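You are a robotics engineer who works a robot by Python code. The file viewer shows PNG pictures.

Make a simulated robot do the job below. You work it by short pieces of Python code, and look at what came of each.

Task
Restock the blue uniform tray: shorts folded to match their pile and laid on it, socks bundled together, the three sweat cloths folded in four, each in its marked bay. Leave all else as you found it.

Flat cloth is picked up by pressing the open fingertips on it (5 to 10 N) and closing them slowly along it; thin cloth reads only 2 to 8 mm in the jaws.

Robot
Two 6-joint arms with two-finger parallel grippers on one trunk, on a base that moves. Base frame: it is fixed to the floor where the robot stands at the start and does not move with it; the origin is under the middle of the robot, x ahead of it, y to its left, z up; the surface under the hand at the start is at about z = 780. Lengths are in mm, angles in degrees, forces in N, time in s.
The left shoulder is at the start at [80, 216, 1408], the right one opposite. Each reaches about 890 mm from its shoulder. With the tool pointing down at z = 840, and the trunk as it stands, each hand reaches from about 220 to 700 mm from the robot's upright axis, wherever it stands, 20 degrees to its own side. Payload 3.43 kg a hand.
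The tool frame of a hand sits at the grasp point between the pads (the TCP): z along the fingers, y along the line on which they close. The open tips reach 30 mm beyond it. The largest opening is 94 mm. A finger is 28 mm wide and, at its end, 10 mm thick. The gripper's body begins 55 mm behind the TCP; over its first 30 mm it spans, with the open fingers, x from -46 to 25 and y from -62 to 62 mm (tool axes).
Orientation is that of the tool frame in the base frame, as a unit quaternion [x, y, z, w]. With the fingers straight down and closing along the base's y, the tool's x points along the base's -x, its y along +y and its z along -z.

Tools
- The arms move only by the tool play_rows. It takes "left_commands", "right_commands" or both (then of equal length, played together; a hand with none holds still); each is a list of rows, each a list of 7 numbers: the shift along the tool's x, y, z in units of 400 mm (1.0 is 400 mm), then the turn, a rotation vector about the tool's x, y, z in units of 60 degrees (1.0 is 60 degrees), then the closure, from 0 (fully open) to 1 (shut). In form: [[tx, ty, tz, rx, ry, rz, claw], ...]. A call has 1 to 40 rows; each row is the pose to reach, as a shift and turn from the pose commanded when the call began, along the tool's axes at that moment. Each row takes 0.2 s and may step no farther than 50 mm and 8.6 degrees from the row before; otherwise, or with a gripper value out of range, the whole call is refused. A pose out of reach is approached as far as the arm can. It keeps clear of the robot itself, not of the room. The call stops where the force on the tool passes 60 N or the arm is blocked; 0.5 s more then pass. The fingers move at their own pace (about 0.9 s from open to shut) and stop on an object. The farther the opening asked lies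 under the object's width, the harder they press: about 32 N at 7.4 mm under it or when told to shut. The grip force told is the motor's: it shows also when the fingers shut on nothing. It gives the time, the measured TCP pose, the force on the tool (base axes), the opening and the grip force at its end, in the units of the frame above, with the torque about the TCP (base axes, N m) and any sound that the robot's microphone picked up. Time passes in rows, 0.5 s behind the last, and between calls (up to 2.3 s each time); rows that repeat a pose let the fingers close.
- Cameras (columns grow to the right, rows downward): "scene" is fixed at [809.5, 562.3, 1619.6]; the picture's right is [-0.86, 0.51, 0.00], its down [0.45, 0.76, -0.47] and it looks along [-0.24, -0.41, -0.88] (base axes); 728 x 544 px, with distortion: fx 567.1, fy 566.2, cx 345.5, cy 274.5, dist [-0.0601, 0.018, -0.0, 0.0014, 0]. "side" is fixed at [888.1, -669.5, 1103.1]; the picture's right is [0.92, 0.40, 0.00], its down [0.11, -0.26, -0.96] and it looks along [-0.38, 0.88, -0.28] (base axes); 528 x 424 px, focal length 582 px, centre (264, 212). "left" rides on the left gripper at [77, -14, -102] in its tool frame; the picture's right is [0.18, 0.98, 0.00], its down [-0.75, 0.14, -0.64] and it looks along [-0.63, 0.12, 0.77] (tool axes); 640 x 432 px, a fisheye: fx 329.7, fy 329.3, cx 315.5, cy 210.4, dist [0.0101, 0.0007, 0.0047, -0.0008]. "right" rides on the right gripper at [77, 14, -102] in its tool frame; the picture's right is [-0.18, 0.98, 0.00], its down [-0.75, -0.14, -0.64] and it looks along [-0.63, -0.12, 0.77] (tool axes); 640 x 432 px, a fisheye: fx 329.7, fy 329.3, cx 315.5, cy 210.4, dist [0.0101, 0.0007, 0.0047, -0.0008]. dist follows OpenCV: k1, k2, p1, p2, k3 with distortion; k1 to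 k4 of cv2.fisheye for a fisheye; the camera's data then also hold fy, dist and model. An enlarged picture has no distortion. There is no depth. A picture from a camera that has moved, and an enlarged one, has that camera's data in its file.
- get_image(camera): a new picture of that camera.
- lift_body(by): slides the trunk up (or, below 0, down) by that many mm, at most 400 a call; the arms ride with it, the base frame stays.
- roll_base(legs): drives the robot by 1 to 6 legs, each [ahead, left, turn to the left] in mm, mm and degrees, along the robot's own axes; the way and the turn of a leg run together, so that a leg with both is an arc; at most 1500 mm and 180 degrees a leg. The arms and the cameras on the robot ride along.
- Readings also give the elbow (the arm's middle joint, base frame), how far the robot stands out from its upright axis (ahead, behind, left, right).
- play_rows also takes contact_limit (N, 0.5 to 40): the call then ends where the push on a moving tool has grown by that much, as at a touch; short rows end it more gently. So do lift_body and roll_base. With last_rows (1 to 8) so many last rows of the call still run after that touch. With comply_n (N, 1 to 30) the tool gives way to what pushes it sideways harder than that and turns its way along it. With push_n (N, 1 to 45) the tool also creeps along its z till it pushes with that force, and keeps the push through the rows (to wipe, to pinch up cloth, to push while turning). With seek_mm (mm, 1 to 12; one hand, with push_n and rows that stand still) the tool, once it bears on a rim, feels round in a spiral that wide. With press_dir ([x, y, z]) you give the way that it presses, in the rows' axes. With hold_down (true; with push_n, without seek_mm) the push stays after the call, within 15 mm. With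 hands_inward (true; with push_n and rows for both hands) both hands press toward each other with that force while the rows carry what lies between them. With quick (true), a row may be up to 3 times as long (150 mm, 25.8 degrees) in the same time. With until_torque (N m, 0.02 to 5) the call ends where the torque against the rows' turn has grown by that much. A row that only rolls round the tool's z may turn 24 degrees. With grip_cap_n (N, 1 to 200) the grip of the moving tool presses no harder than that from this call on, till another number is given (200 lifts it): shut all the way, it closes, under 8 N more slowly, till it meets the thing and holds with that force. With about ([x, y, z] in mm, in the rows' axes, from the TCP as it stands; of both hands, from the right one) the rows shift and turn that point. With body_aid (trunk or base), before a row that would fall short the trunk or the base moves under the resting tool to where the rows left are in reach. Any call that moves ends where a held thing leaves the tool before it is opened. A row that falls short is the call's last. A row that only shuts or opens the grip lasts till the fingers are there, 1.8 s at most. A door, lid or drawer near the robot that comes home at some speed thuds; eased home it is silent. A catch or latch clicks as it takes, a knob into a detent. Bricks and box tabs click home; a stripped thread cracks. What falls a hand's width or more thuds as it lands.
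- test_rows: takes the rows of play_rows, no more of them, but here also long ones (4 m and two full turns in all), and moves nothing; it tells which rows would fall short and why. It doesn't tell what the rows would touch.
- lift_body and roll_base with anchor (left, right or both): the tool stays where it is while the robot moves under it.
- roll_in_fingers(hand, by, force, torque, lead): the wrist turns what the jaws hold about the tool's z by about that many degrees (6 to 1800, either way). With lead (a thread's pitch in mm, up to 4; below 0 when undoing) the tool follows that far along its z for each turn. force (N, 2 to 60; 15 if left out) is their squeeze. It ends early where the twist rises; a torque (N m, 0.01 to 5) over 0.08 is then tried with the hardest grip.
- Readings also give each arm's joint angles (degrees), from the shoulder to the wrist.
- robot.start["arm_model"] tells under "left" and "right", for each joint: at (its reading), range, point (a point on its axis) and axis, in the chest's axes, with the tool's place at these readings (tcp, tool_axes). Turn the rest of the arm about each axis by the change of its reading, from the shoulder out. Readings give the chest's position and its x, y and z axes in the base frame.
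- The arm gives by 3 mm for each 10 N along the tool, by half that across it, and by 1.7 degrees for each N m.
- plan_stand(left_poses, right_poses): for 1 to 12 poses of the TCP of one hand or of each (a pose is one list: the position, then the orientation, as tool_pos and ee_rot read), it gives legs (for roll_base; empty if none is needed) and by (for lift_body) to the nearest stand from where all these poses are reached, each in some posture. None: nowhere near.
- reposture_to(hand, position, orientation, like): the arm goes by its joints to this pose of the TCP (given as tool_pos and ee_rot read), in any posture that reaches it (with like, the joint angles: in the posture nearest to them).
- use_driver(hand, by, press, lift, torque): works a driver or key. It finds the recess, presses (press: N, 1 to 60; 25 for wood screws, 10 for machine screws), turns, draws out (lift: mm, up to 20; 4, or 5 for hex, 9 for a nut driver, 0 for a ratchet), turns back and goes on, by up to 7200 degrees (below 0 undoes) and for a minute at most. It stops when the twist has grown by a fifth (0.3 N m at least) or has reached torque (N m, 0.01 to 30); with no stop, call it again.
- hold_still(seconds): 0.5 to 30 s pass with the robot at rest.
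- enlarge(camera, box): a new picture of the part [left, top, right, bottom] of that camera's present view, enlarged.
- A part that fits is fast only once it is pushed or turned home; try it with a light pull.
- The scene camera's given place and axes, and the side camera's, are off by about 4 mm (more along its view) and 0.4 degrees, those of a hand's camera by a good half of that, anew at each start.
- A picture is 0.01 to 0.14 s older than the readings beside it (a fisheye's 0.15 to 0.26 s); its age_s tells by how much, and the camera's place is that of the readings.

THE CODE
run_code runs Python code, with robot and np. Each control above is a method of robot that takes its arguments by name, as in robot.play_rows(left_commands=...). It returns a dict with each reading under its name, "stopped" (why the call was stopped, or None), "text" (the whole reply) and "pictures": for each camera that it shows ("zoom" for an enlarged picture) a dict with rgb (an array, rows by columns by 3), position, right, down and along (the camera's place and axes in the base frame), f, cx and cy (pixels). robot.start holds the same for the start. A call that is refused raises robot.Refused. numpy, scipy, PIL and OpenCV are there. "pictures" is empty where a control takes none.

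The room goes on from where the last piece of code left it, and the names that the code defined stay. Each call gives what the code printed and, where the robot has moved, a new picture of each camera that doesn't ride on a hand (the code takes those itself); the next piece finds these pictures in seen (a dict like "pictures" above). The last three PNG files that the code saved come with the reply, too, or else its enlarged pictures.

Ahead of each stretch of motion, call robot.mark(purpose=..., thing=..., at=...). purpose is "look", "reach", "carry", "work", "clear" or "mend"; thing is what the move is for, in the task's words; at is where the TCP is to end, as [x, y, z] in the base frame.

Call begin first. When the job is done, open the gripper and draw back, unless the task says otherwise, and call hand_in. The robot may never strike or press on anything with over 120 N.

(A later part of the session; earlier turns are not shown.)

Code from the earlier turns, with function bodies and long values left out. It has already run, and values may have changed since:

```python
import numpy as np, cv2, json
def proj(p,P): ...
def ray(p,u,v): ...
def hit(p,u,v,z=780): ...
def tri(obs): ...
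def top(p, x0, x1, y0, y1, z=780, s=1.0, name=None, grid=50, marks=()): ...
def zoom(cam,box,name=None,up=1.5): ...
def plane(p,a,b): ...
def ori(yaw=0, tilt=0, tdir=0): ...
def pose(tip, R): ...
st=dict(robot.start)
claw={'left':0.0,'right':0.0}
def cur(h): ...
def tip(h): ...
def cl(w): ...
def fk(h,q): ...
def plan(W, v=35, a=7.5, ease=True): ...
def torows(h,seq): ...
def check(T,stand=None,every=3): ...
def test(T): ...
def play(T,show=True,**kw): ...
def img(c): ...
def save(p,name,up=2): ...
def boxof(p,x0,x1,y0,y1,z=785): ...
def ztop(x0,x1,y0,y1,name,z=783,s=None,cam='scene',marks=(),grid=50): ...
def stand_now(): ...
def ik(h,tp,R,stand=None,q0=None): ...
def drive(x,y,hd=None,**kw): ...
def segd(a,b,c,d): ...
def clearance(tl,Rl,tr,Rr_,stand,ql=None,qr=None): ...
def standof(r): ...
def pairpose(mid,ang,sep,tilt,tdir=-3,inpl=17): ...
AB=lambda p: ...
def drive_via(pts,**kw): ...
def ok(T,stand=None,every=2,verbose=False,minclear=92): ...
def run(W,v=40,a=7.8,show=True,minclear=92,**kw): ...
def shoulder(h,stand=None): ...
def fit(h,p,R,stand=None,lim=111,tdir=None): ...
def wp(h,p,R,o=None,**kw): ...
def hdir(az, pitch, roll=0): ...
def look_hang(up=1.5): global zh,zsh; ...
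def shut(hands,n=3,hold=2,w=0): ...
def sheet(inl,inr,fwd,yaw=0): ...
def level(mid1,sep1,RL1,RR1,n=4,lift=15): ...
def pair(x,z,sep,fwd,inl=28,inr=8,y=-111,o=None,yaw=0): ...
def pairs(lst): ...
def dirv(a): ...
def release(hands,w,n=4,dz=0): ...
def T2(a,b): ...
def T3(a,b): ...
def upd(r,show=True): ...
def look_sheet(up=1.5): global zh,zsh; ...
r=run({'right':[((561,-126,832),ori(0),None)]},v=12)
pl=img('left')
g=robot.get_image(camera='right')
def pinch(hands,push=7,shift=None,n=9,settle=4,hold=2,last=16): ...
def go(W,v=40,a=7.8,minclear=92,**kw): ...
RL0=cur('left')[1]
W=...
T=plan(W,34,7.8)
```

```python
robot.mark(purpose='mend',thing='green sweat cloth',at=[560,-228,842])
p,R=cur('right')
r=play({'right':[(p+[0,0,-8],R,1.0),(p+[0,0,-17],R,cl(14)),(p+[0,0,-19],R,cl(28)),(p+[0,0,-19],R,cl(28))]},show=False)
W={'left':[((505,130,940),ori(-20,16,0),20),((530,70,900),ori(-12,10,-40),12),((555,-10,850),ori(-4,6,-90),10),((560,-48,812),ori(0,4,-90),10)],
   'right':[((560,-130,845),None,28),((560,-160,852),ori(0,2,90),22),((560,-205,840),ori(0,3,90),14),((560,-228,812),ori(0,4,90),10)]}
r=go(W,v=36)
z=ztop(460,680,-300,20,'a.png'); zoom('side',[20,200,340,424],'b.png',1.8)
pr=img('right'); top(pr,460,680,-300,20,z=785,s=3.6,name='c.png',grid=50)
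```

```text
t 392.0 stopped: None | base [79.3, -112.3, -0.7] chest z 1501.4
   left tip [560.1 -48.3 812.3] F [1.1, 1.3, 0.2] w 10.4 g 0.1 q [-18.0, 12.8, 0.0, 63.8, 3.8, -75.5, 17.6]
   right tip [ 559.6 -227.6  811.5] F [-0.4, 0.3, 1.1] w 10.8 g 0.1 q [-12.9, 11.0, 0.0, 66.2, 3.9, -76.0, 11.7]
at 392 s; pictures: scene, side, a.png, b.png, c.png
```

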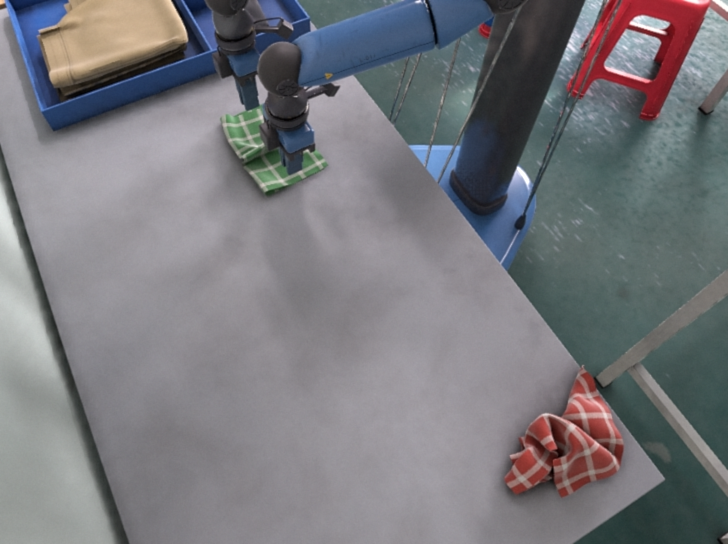

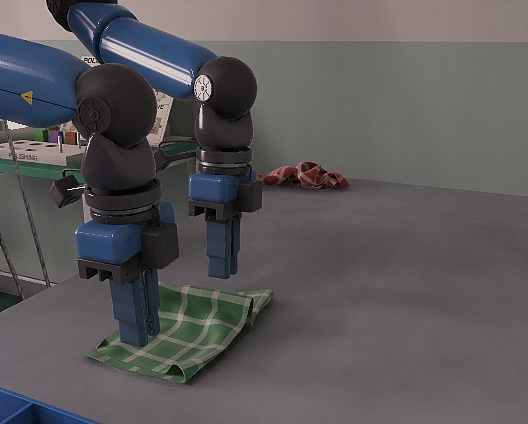

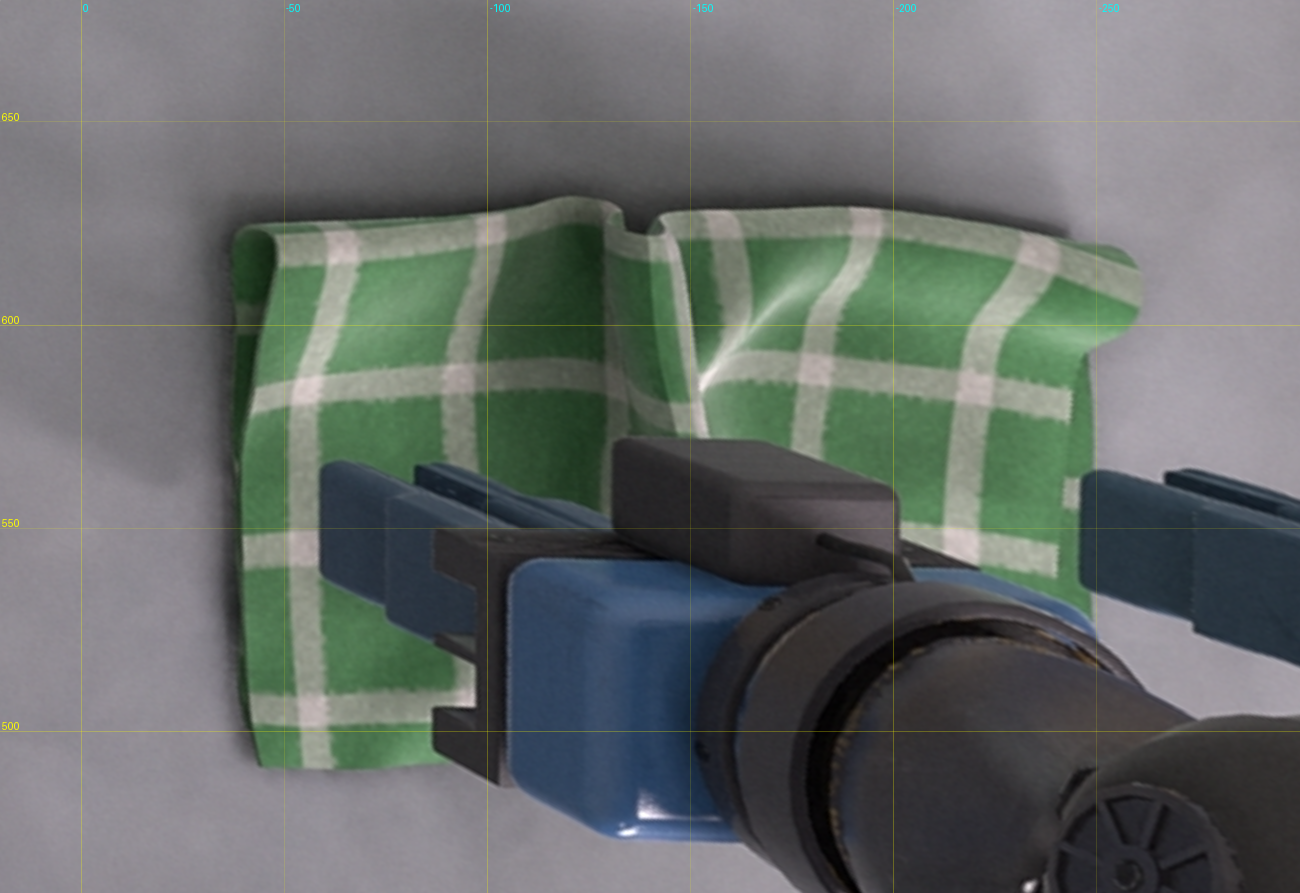

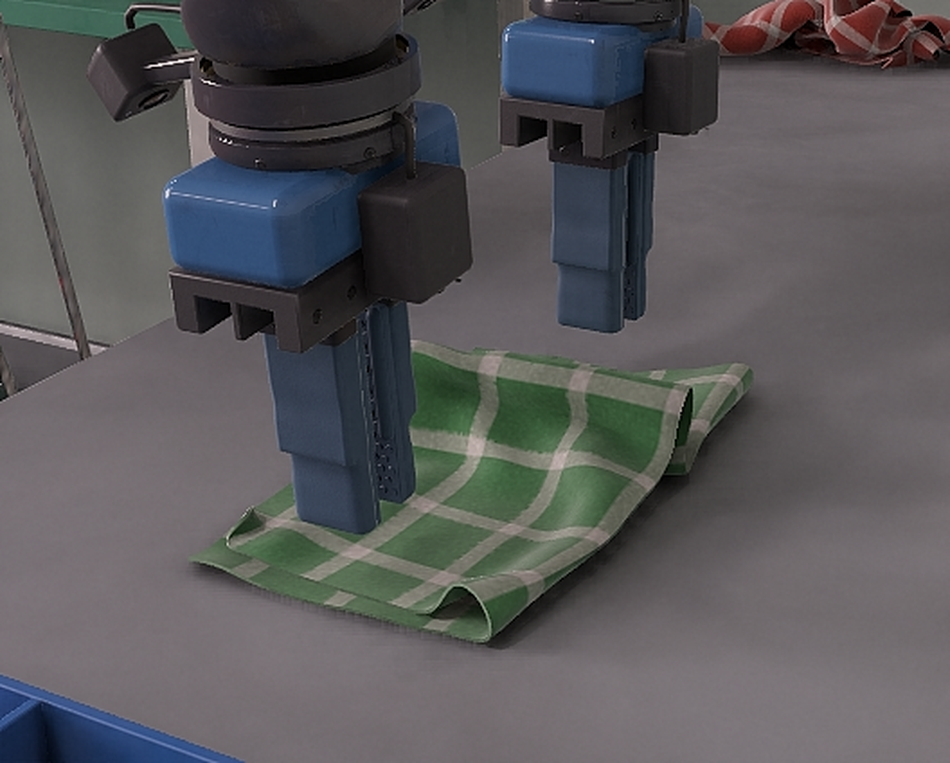

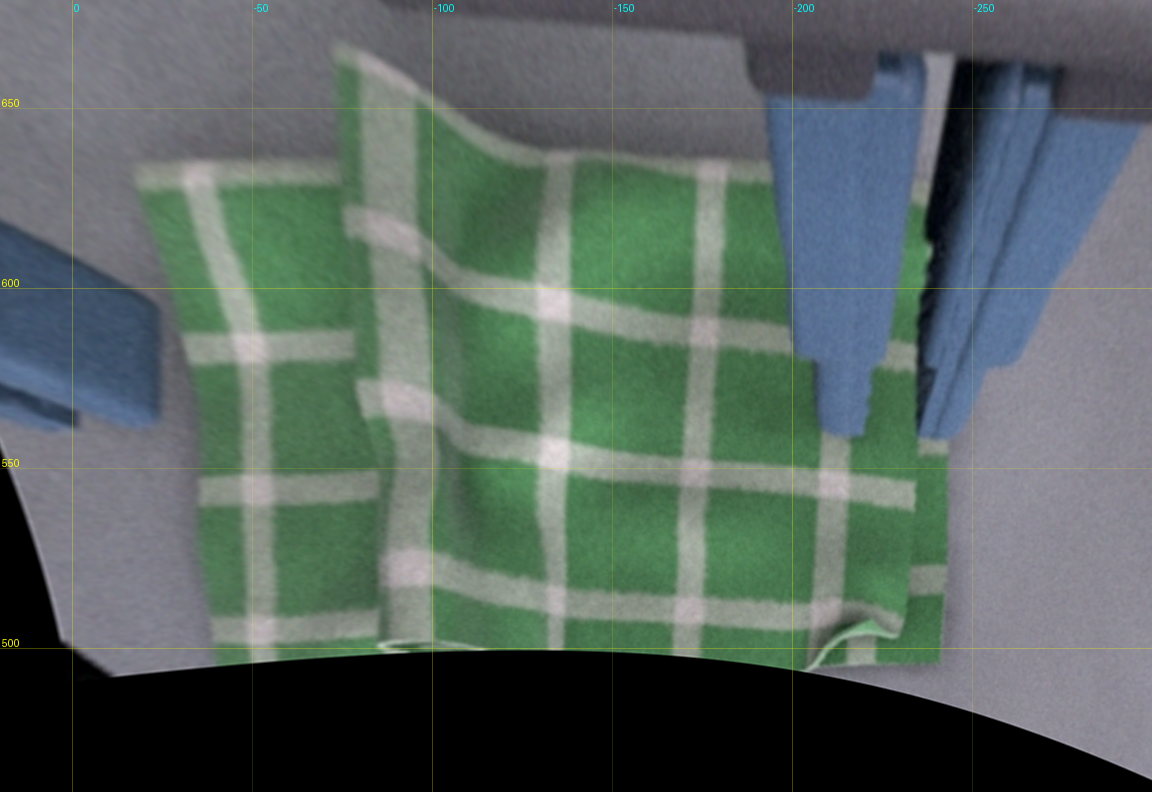

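```python
robot.mark(purpose='mend',thing='green sweat cloth',at=[556,-255,812])
r=go({'left':[((556,-56,785.5),ori(0,3,-90),None)],'right':[((556,-213,785.5),ori(0,3,90),None)]},v=14,show=False)
def drag(D,push=4,settle=3,n=7,hold=1):
    T={}
    for h,d in D.items():
        p,R=cur(h); c=claw[h]; d=np.array(d,float)
        T[h]=[(p,R,c)]*settle+[(p+d*(i+1)/n,R,c) for i in range(n)]+[(p+d,R,c)]*hold
    return play(T,push_n=push)
r=drag({'left':(0,37,0),'right':(0,-41,0)})
z=ztop(460,680,-300,20,'a.png'); zoom('side',[20,200,340,424],'b.png',1.8)
pr=img('right'); save(pr,'c.png',1.5)
```

```text
t 395.7 stopped: None | base [79.3, -112.3, -0.7] chest z 1501.4
   left tip [556.5 -20.  783.1] F [0.3, -1.0, 4.0] w 10.2 g 0.0 q [-14.8, 13.0, 0.0, 57.8, 3.2, -69.9, 14.6]
   right tip [ 556.2 -252.7  783.5] F [-0.6, 2.2, 5.3] w 10.4 g 0.0 q [-9.7, 12.0, 0.0, 59.4, 3.6, -70.7, 7.6]
at 396 s; pictures: scene, side, a.png, b.png, c.png
```

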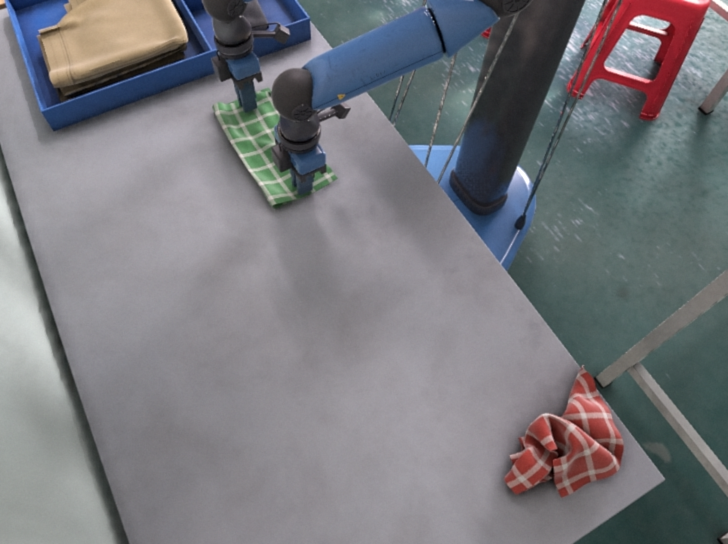

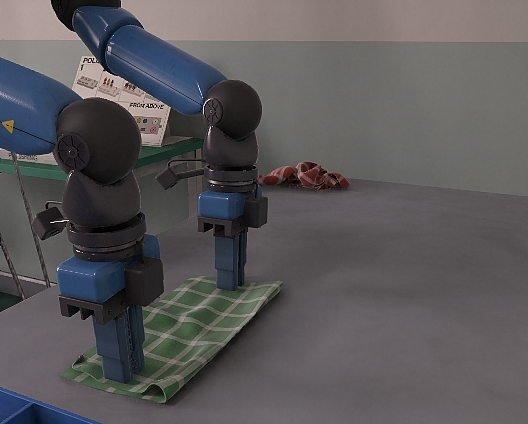

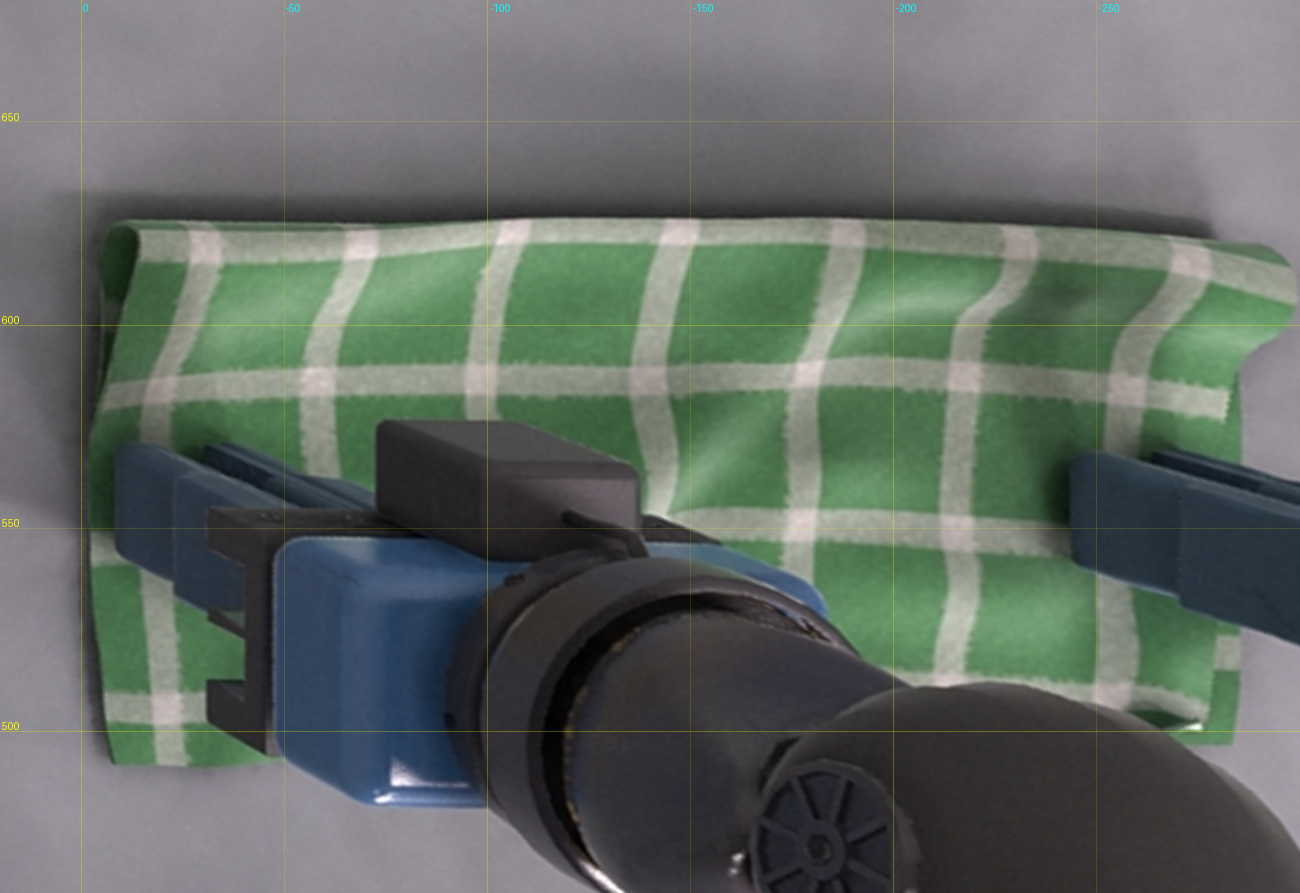

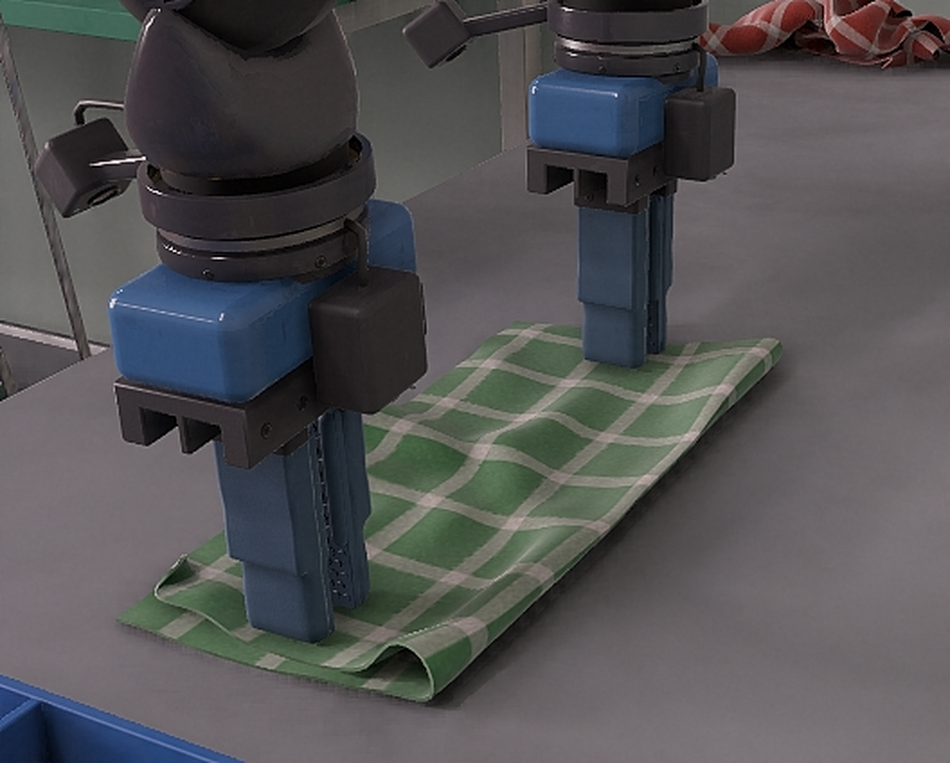

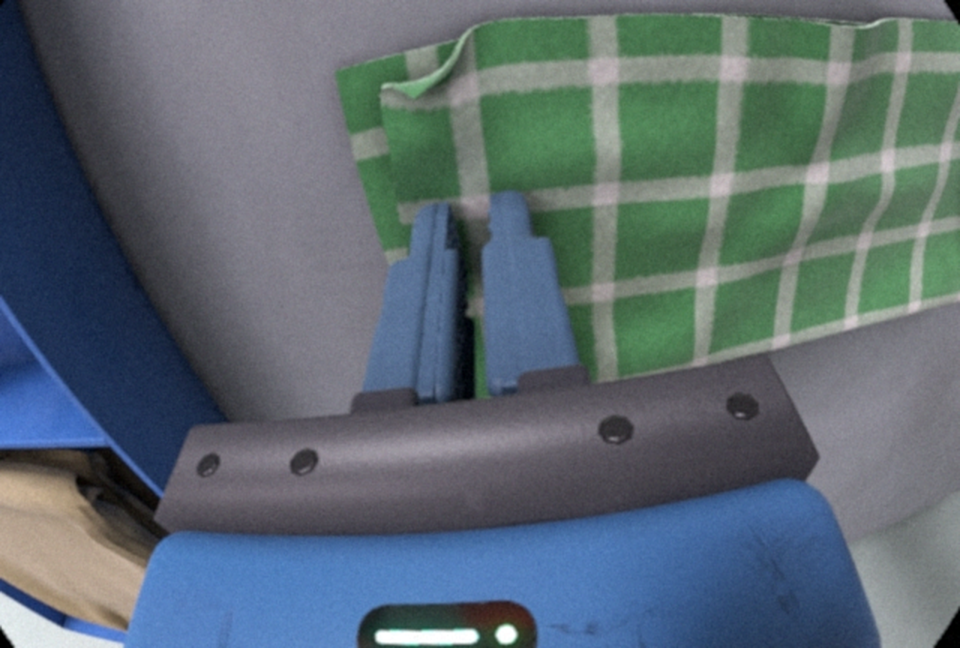

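```python
robot.mark(purpose='reach',thing='green sweat cloth',at=[558,-134,855])
W={'left':[((556,-18,812),None,None),((545,30,865),ori(-4,4,0),16),((515,120,935),ori(-15,12,0),30),((480,200,985),ori(-25,20,10),42)],
   'right':[((556,-252,812),None,None),((557,-222,838),ori(0,2,90),36),((558,-165,838),ori(0),66),((558,-134,826),ori(0),80)]}
r=go(W,v=40)
z=ztop(460,680,-300,20,'a.png'); zoom('side',[20,200,340,424],'b.png',1.8)
pr=img('right'); top(pr,460,680,-300,20,z=785,s=3.6,name='c.png',grid=50)
```

```text
t 398.4 stopped: None | base [79.3, -112.3, -0.7] chest z 1501.4
   left tip [480.  201.1 983.6] F [0.2, 0.5, 0.8] w 40.4 g 0.0 q [20.7, -15.8, 0.0, 123.6, 3.4, -88.1, -44.5]
   right tip [ 557.7 -134.8  823.2] F [0.5, -1.5, 1.1] w 78.8 g 0.1 q [-27.0, 17.3, 0.0, 59.7, -0.3, -77.2, 26.3]
at 398 s; pictures: scene, side, a.png, b.png, c.png
```

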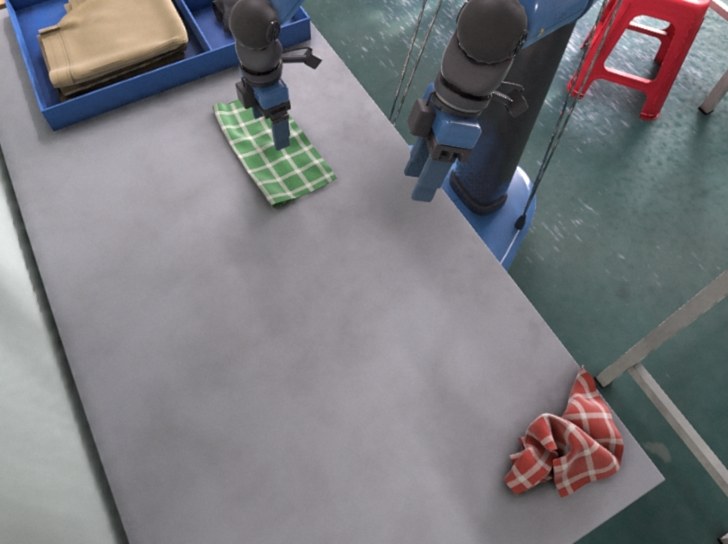

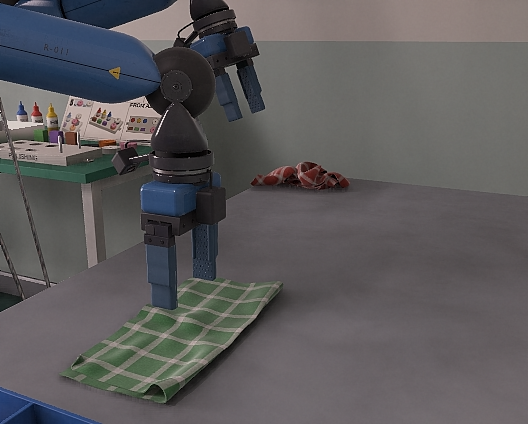

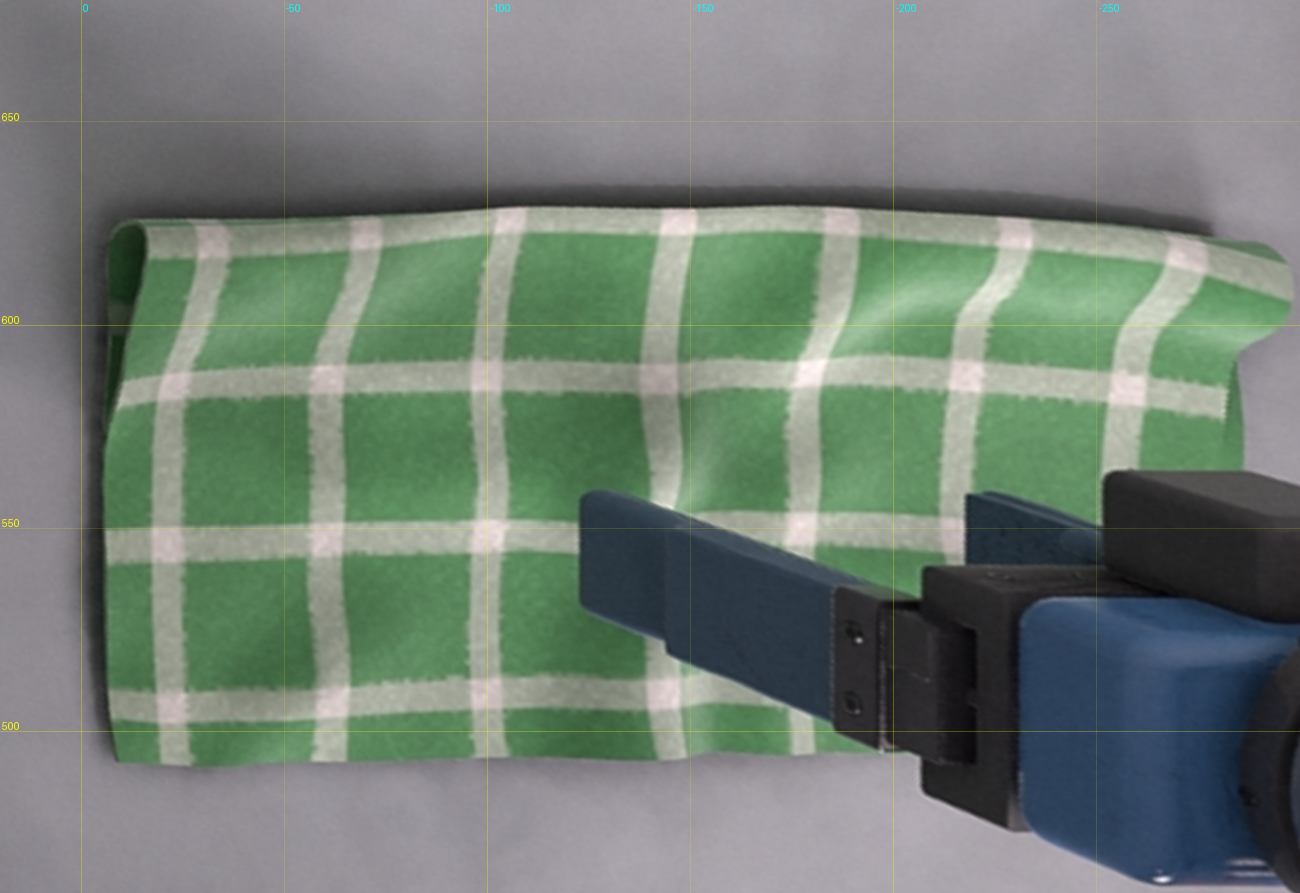

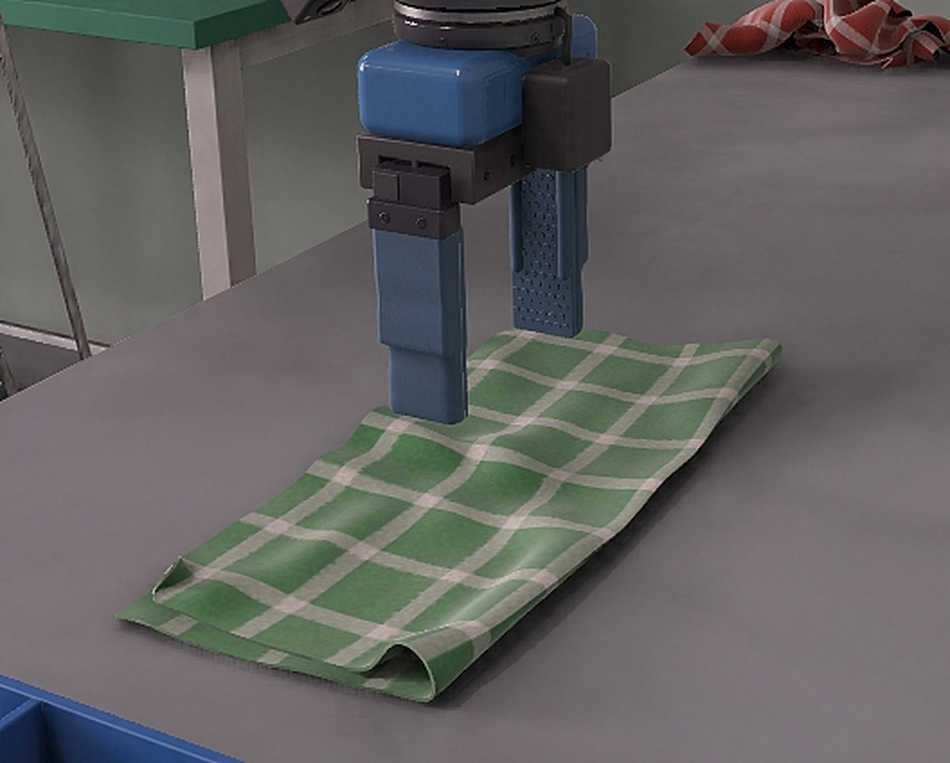

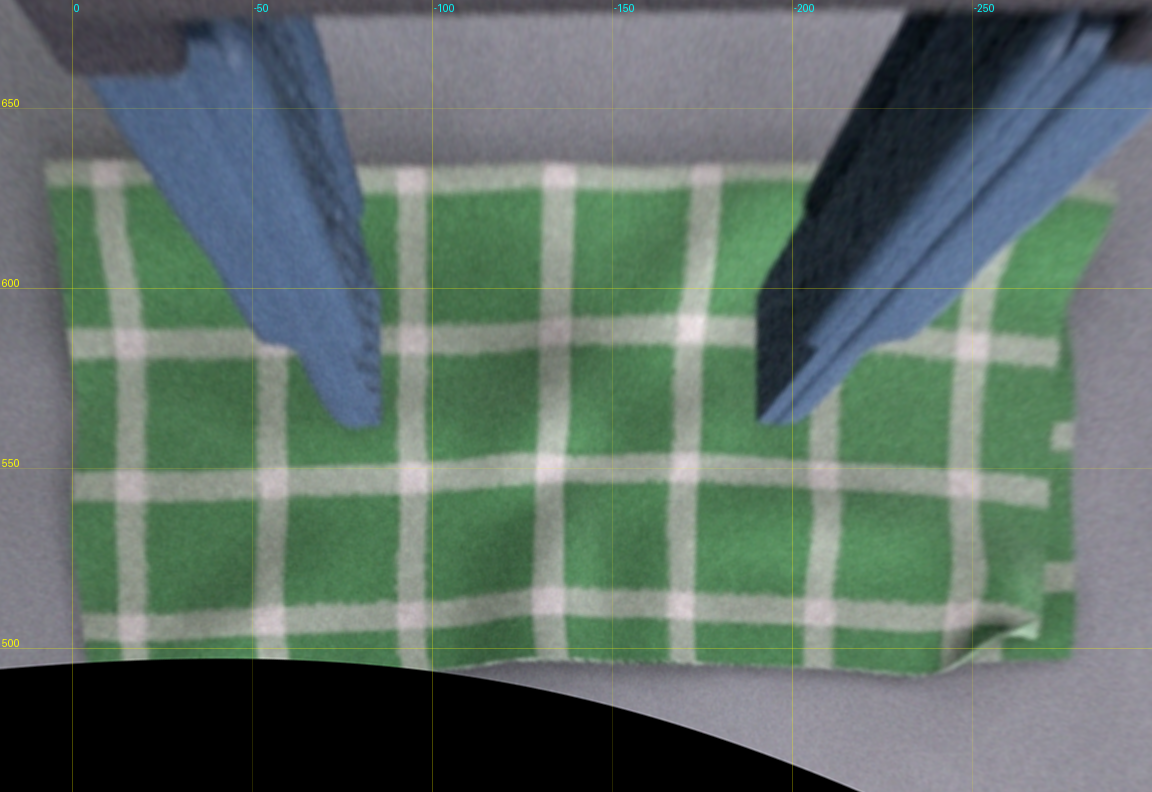

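```python
r=go({'right':[((558,-134,786.5),ori(0),80)]},v=18,show=False)
r=pinch(['right'],8,None,n=10,settle=3,hold=3,last=20)
zoom('side',[20,200,340,424],'b.png',1.8); zoom('right',[210,0,400,190],'c.png',1.3); z=ztop(460,680,-300,20,'a.png')
```

```text
t 406.1 stopped: None | base [79.4, -112.3, -0.7] chest z 1501.4
   left tip [480.  200.5 983.5] F [0.9, 0.2, 0.7] w 40.4 g 0.0 q [20.4, -15.7, 0.0, 123.5, 3.2, -88.1, -44.2]
   right tip [ 559.5 -132.1  782.1] F [0.5, -0.1, 7.4] w 5.6 g 32.4 q [-26.9, 21.9, 0.0, 44.2, 0.2, -66.1, 26.6]
at 409 s; pictures: scene, side, b.png, c.png, a.png
```

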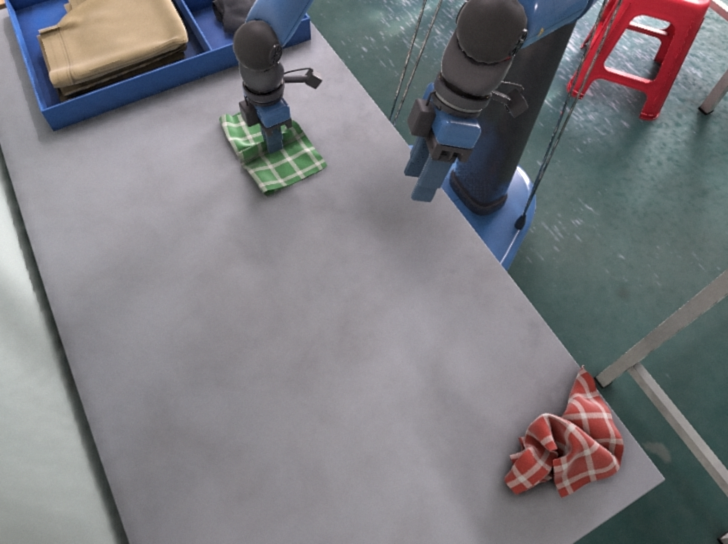

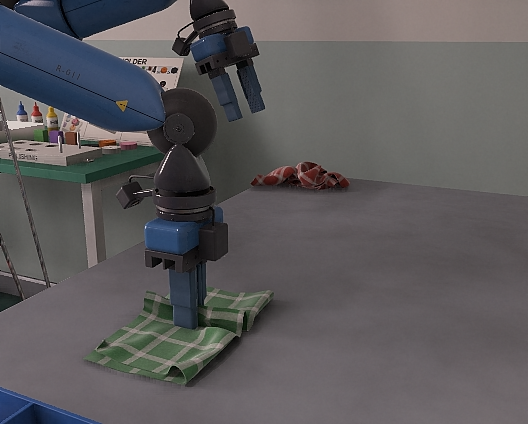

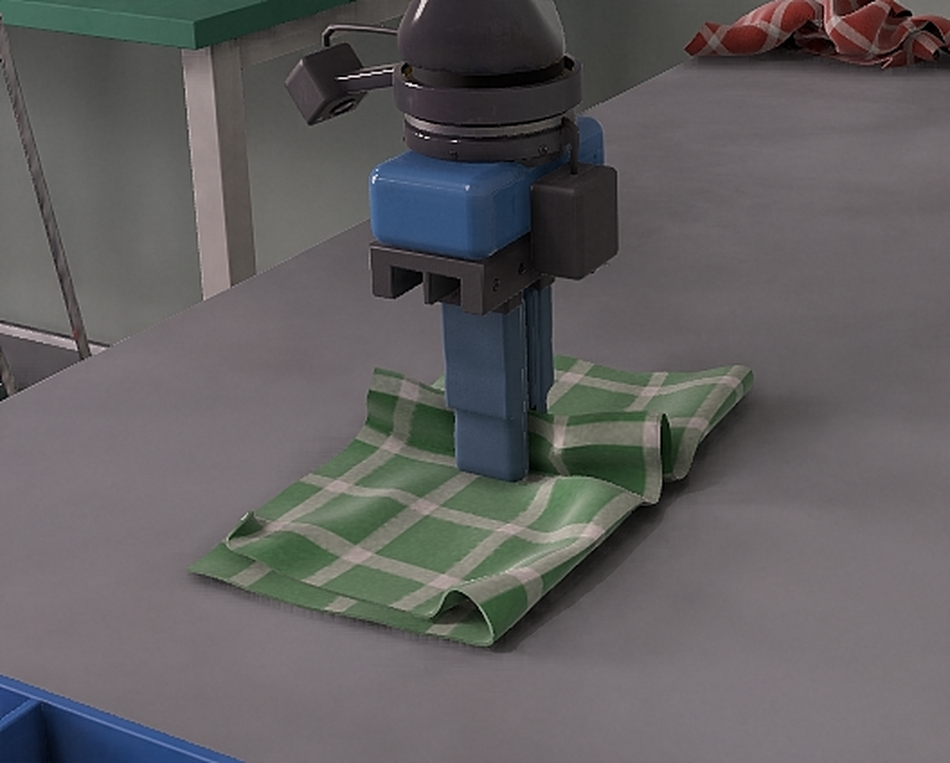

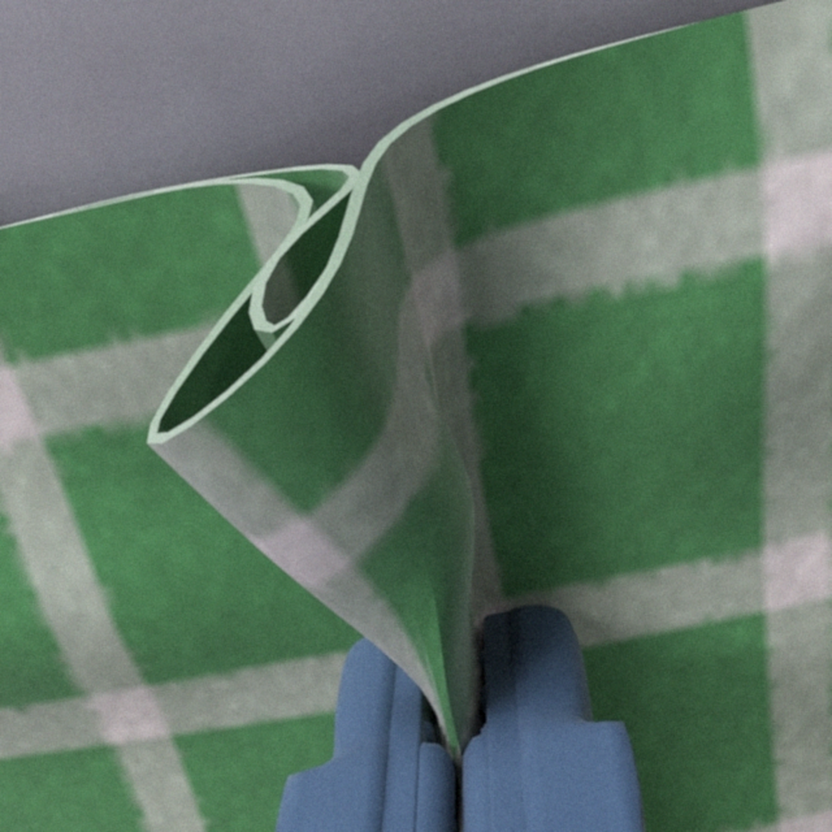

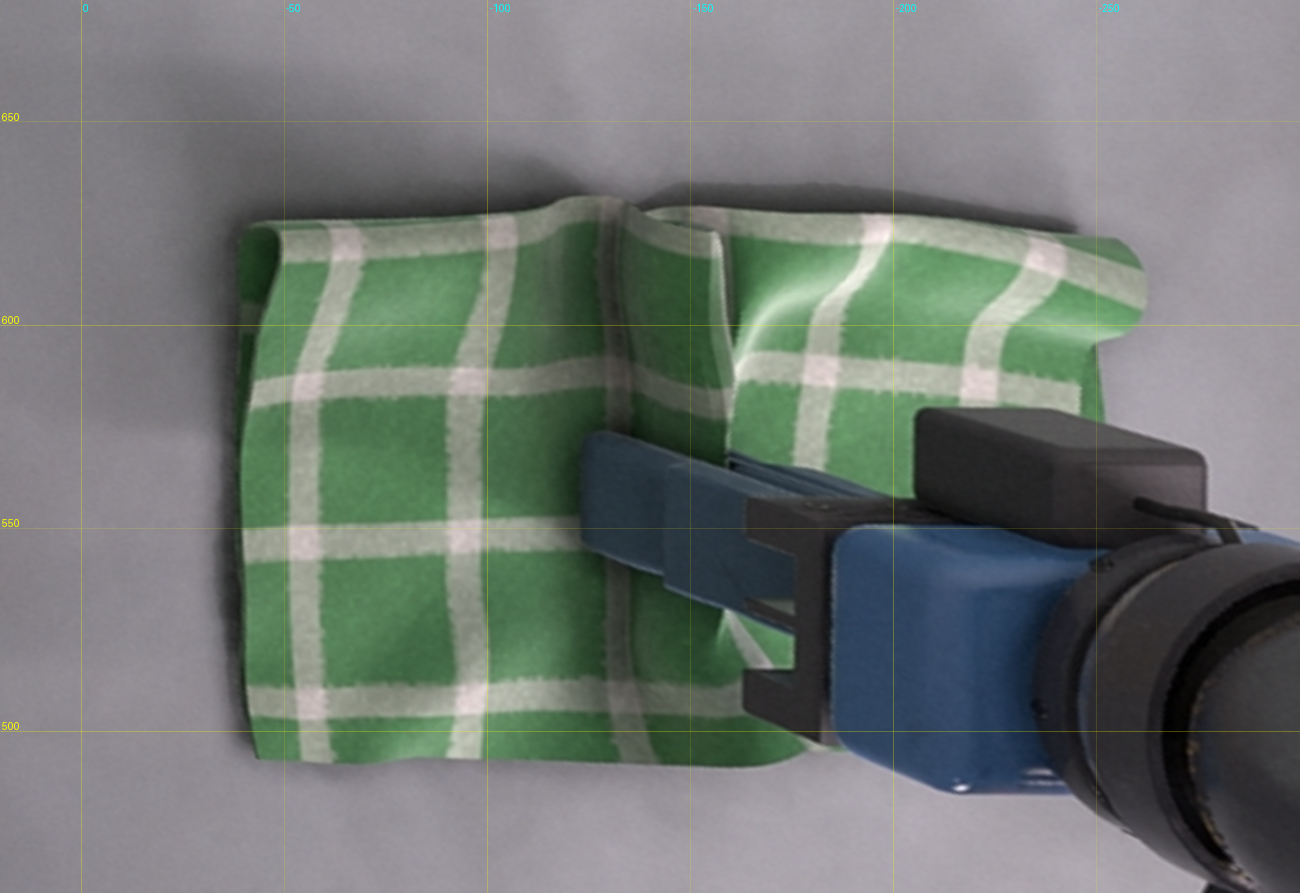

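```python
robot.mark(purpose='work',thing='green sweat cloth',at=[559,-133,858])
r=go({'right':[((559.5,-132.5,828),ori(0),None)]},v=12)
zoom('side',[20,200,340,424],'b.png',1.8); zoom('right',[210,0,400,190],'c.png',1.3);
```

```text
t 412.4 stopped: None | base [79.3, -112.3, -0.7] chest z 1501.4
   left tip [480.3 200.4 983.5] F [0.3, -0.7, 0.7] w 40.4 g 0.2 q [20.4, -15.7, 0.0, 123.5, 3.2, -88.2, -44.2]
   right tip [ 558.  -134.5  824.6] F [0.9, 0.5, -1.1] w 5.8 g 31.6 q [-26.8, 17.1, 0.0, 60.1, 0.1, -77.4, 26.0]
at 414 s; pictures: scene, side, b.png, c.png
```

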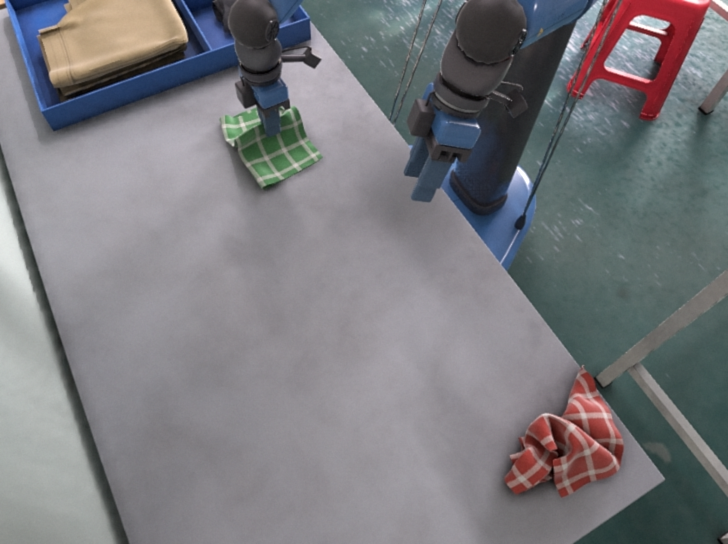

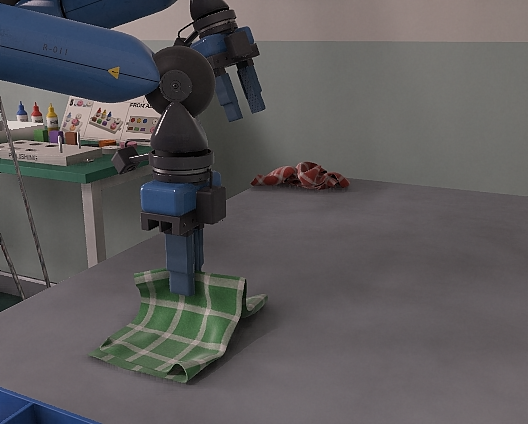

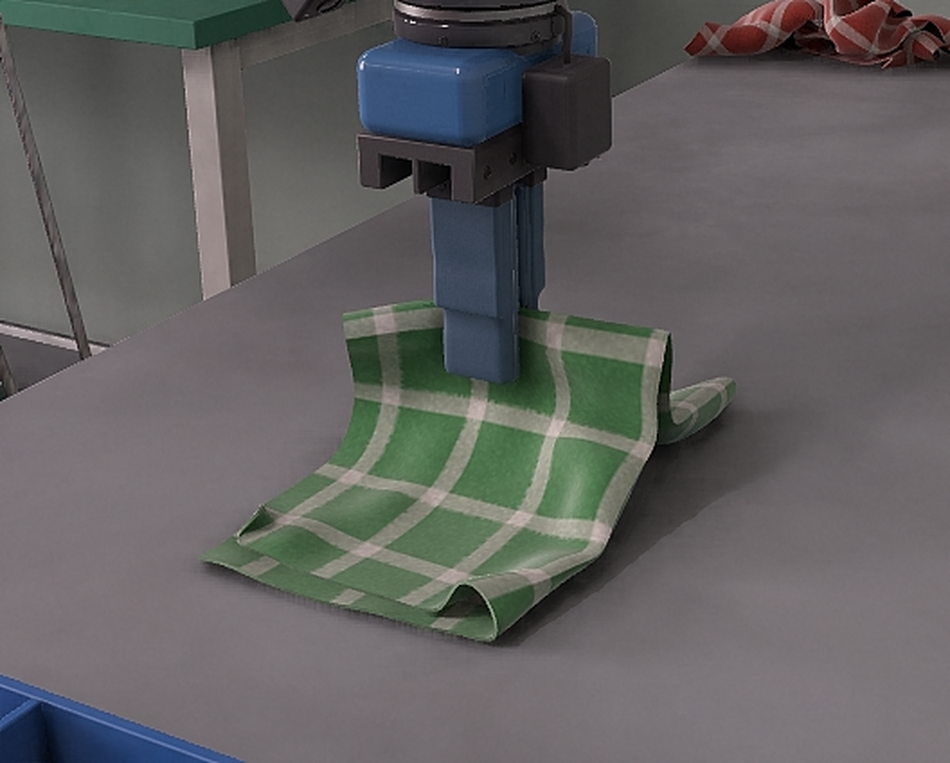

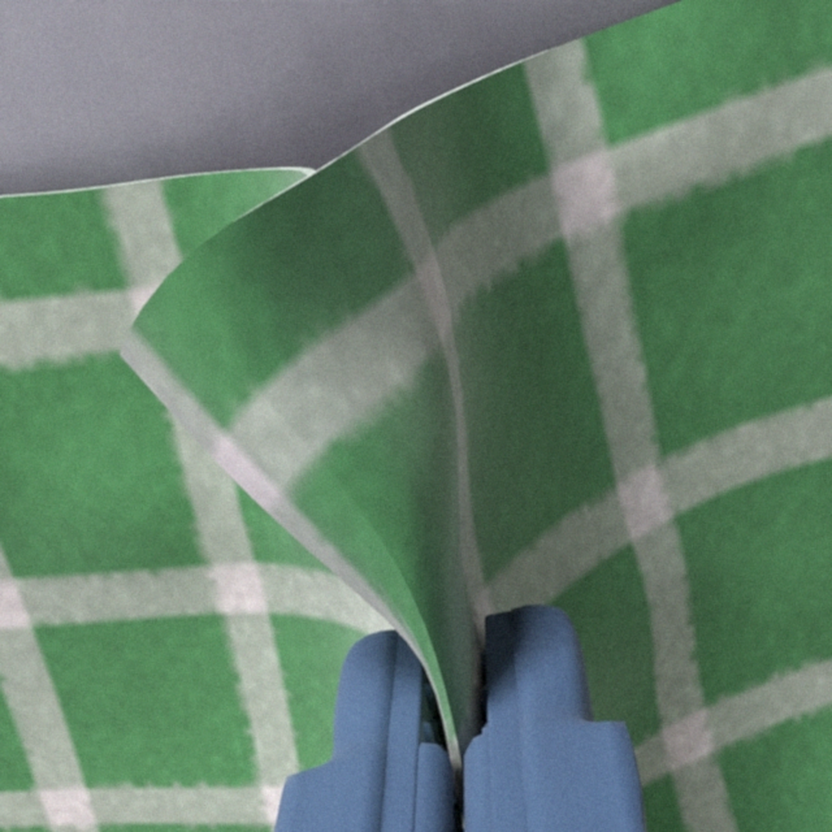

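```python
robot.mark(purpose='carry',thing='green sweat cloth',at=[535,-185,995])
r=go({'right':[((558,-136,875),ori(0),None)]},v=14,show=False)
print(st['right_width'],st['right_grip_force'])
zoom('side',[20,160,340,424],'a.png',1.5)
if st['right_width']>4.8:
    r=go({'right':[((553,-146,920),ori(0),None),((535,-185,965),ori(0,4,0),None)]},v=18)
zoom('side',[20,120,340,424],'b.png',1.8); zoom('scene',[190,20,380,200],'c.png',1.3);
```

```text
5.8 32.1
t 420.9 stopped: None | base [79.3, -112.3, -0.7] chest z 1501.4
   left tip [480.5 200.4 983.4] F [0.4, -0.8, 0.8] w 40.4 g 0.0 q [20.4, -15.7, 0.0, 123.5, 3.2, -88.1, -44.2]
   right tip [ 535.2 -185.2  965.3] F [0.9, 0.4, -0.2] w 6.0 g 32.3 q [-22.6, 5.8, 0.0, 100.8, -1.4, -103.4, 21.4]
at 423 s; pictures: scene, side, a.png, b.png, c.png
```

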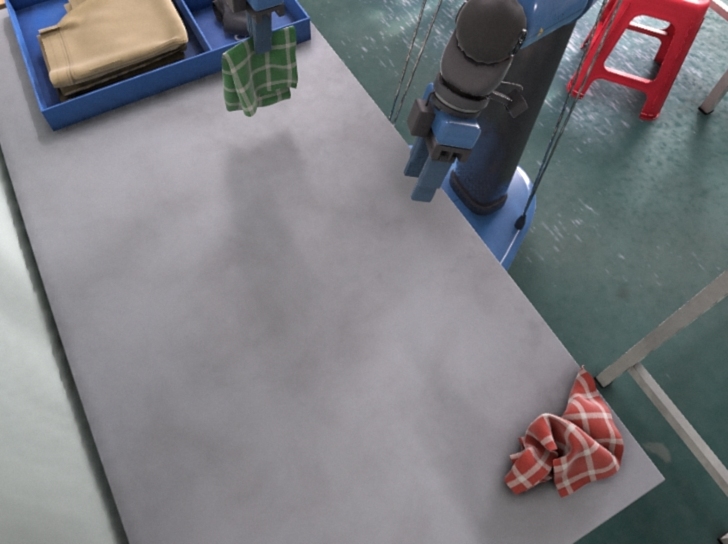

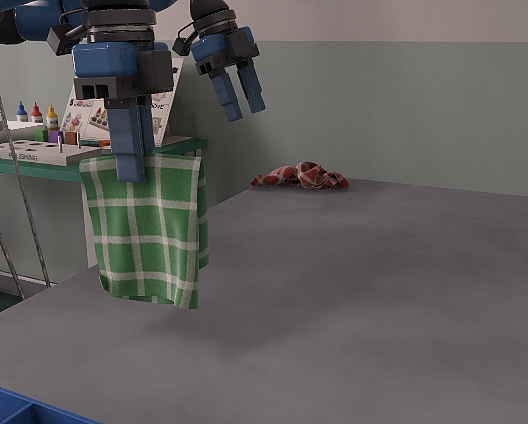

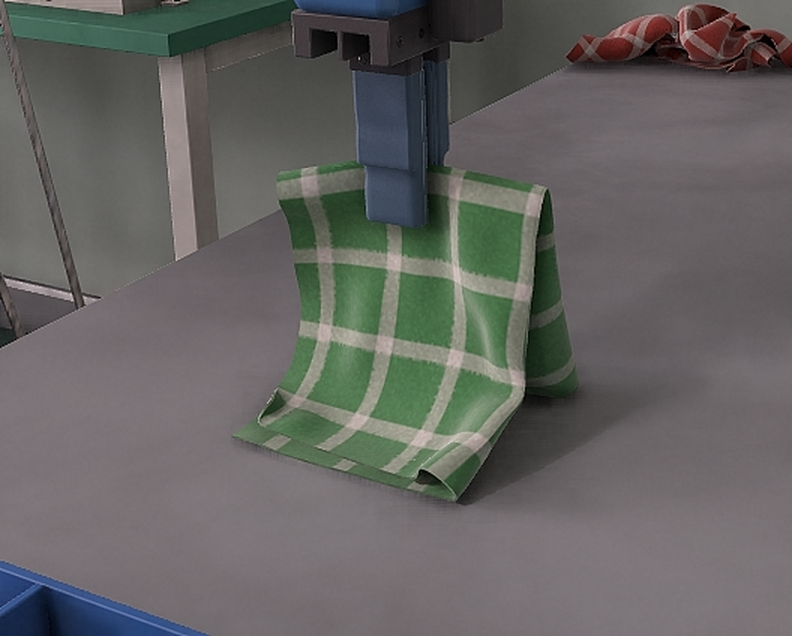

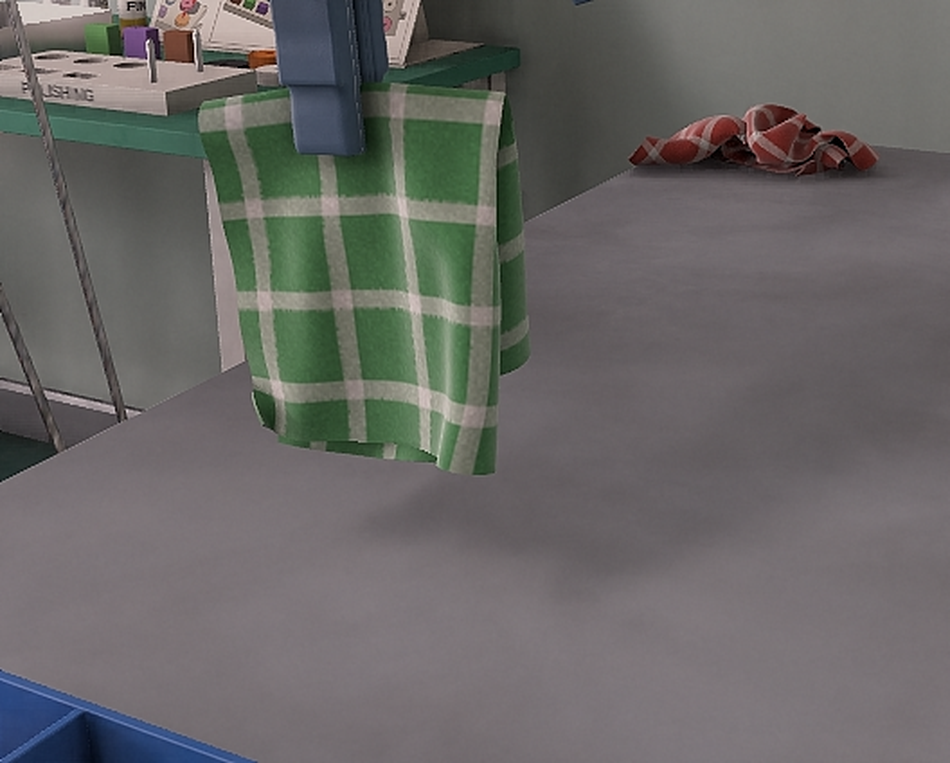

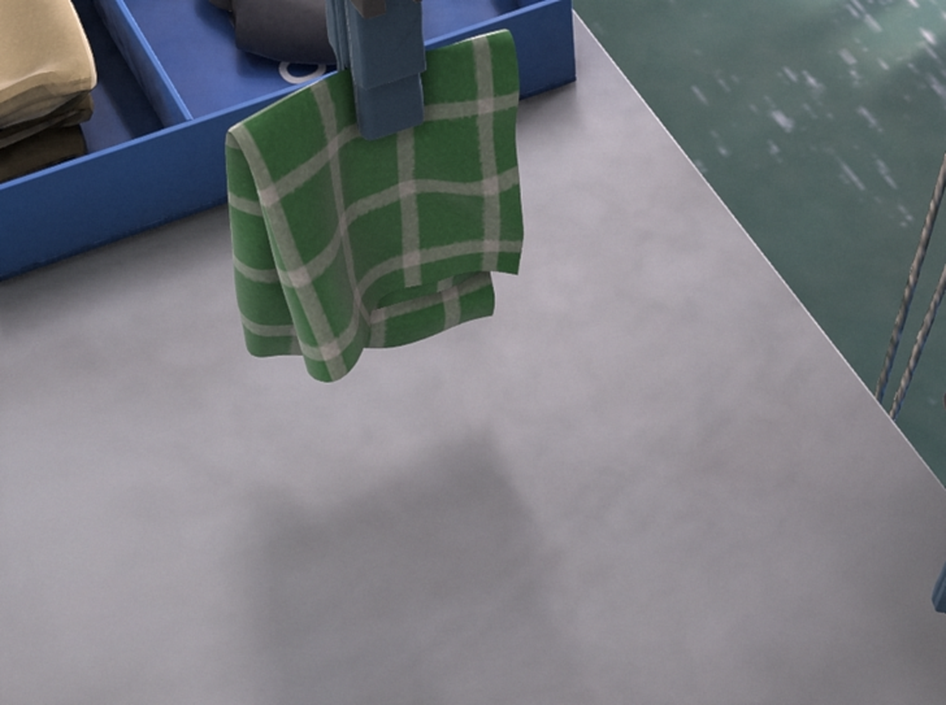

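```python
zr=ztop(300,620,440,700,'a.png',grid=20)
zrs=zoom('side',[240,140,360,210],'b.png',2.2)
print(tri([(zoom('scene',[190,20,380,200],'c.png',1.3),250/1.3,355/1.3),(zoom('side',[20,120,340,424],'c.png',1.8),490/1.8,473/1.8)]))
zoom('scene',[490,350,650,510],'c.png',1.8);
```

```text
(array([ 612.6, -207.9,  846.5]), [0.7104018062373197, 0.7104018062372082])
at 430 s; pictures: a.png, b.png, c.png
```

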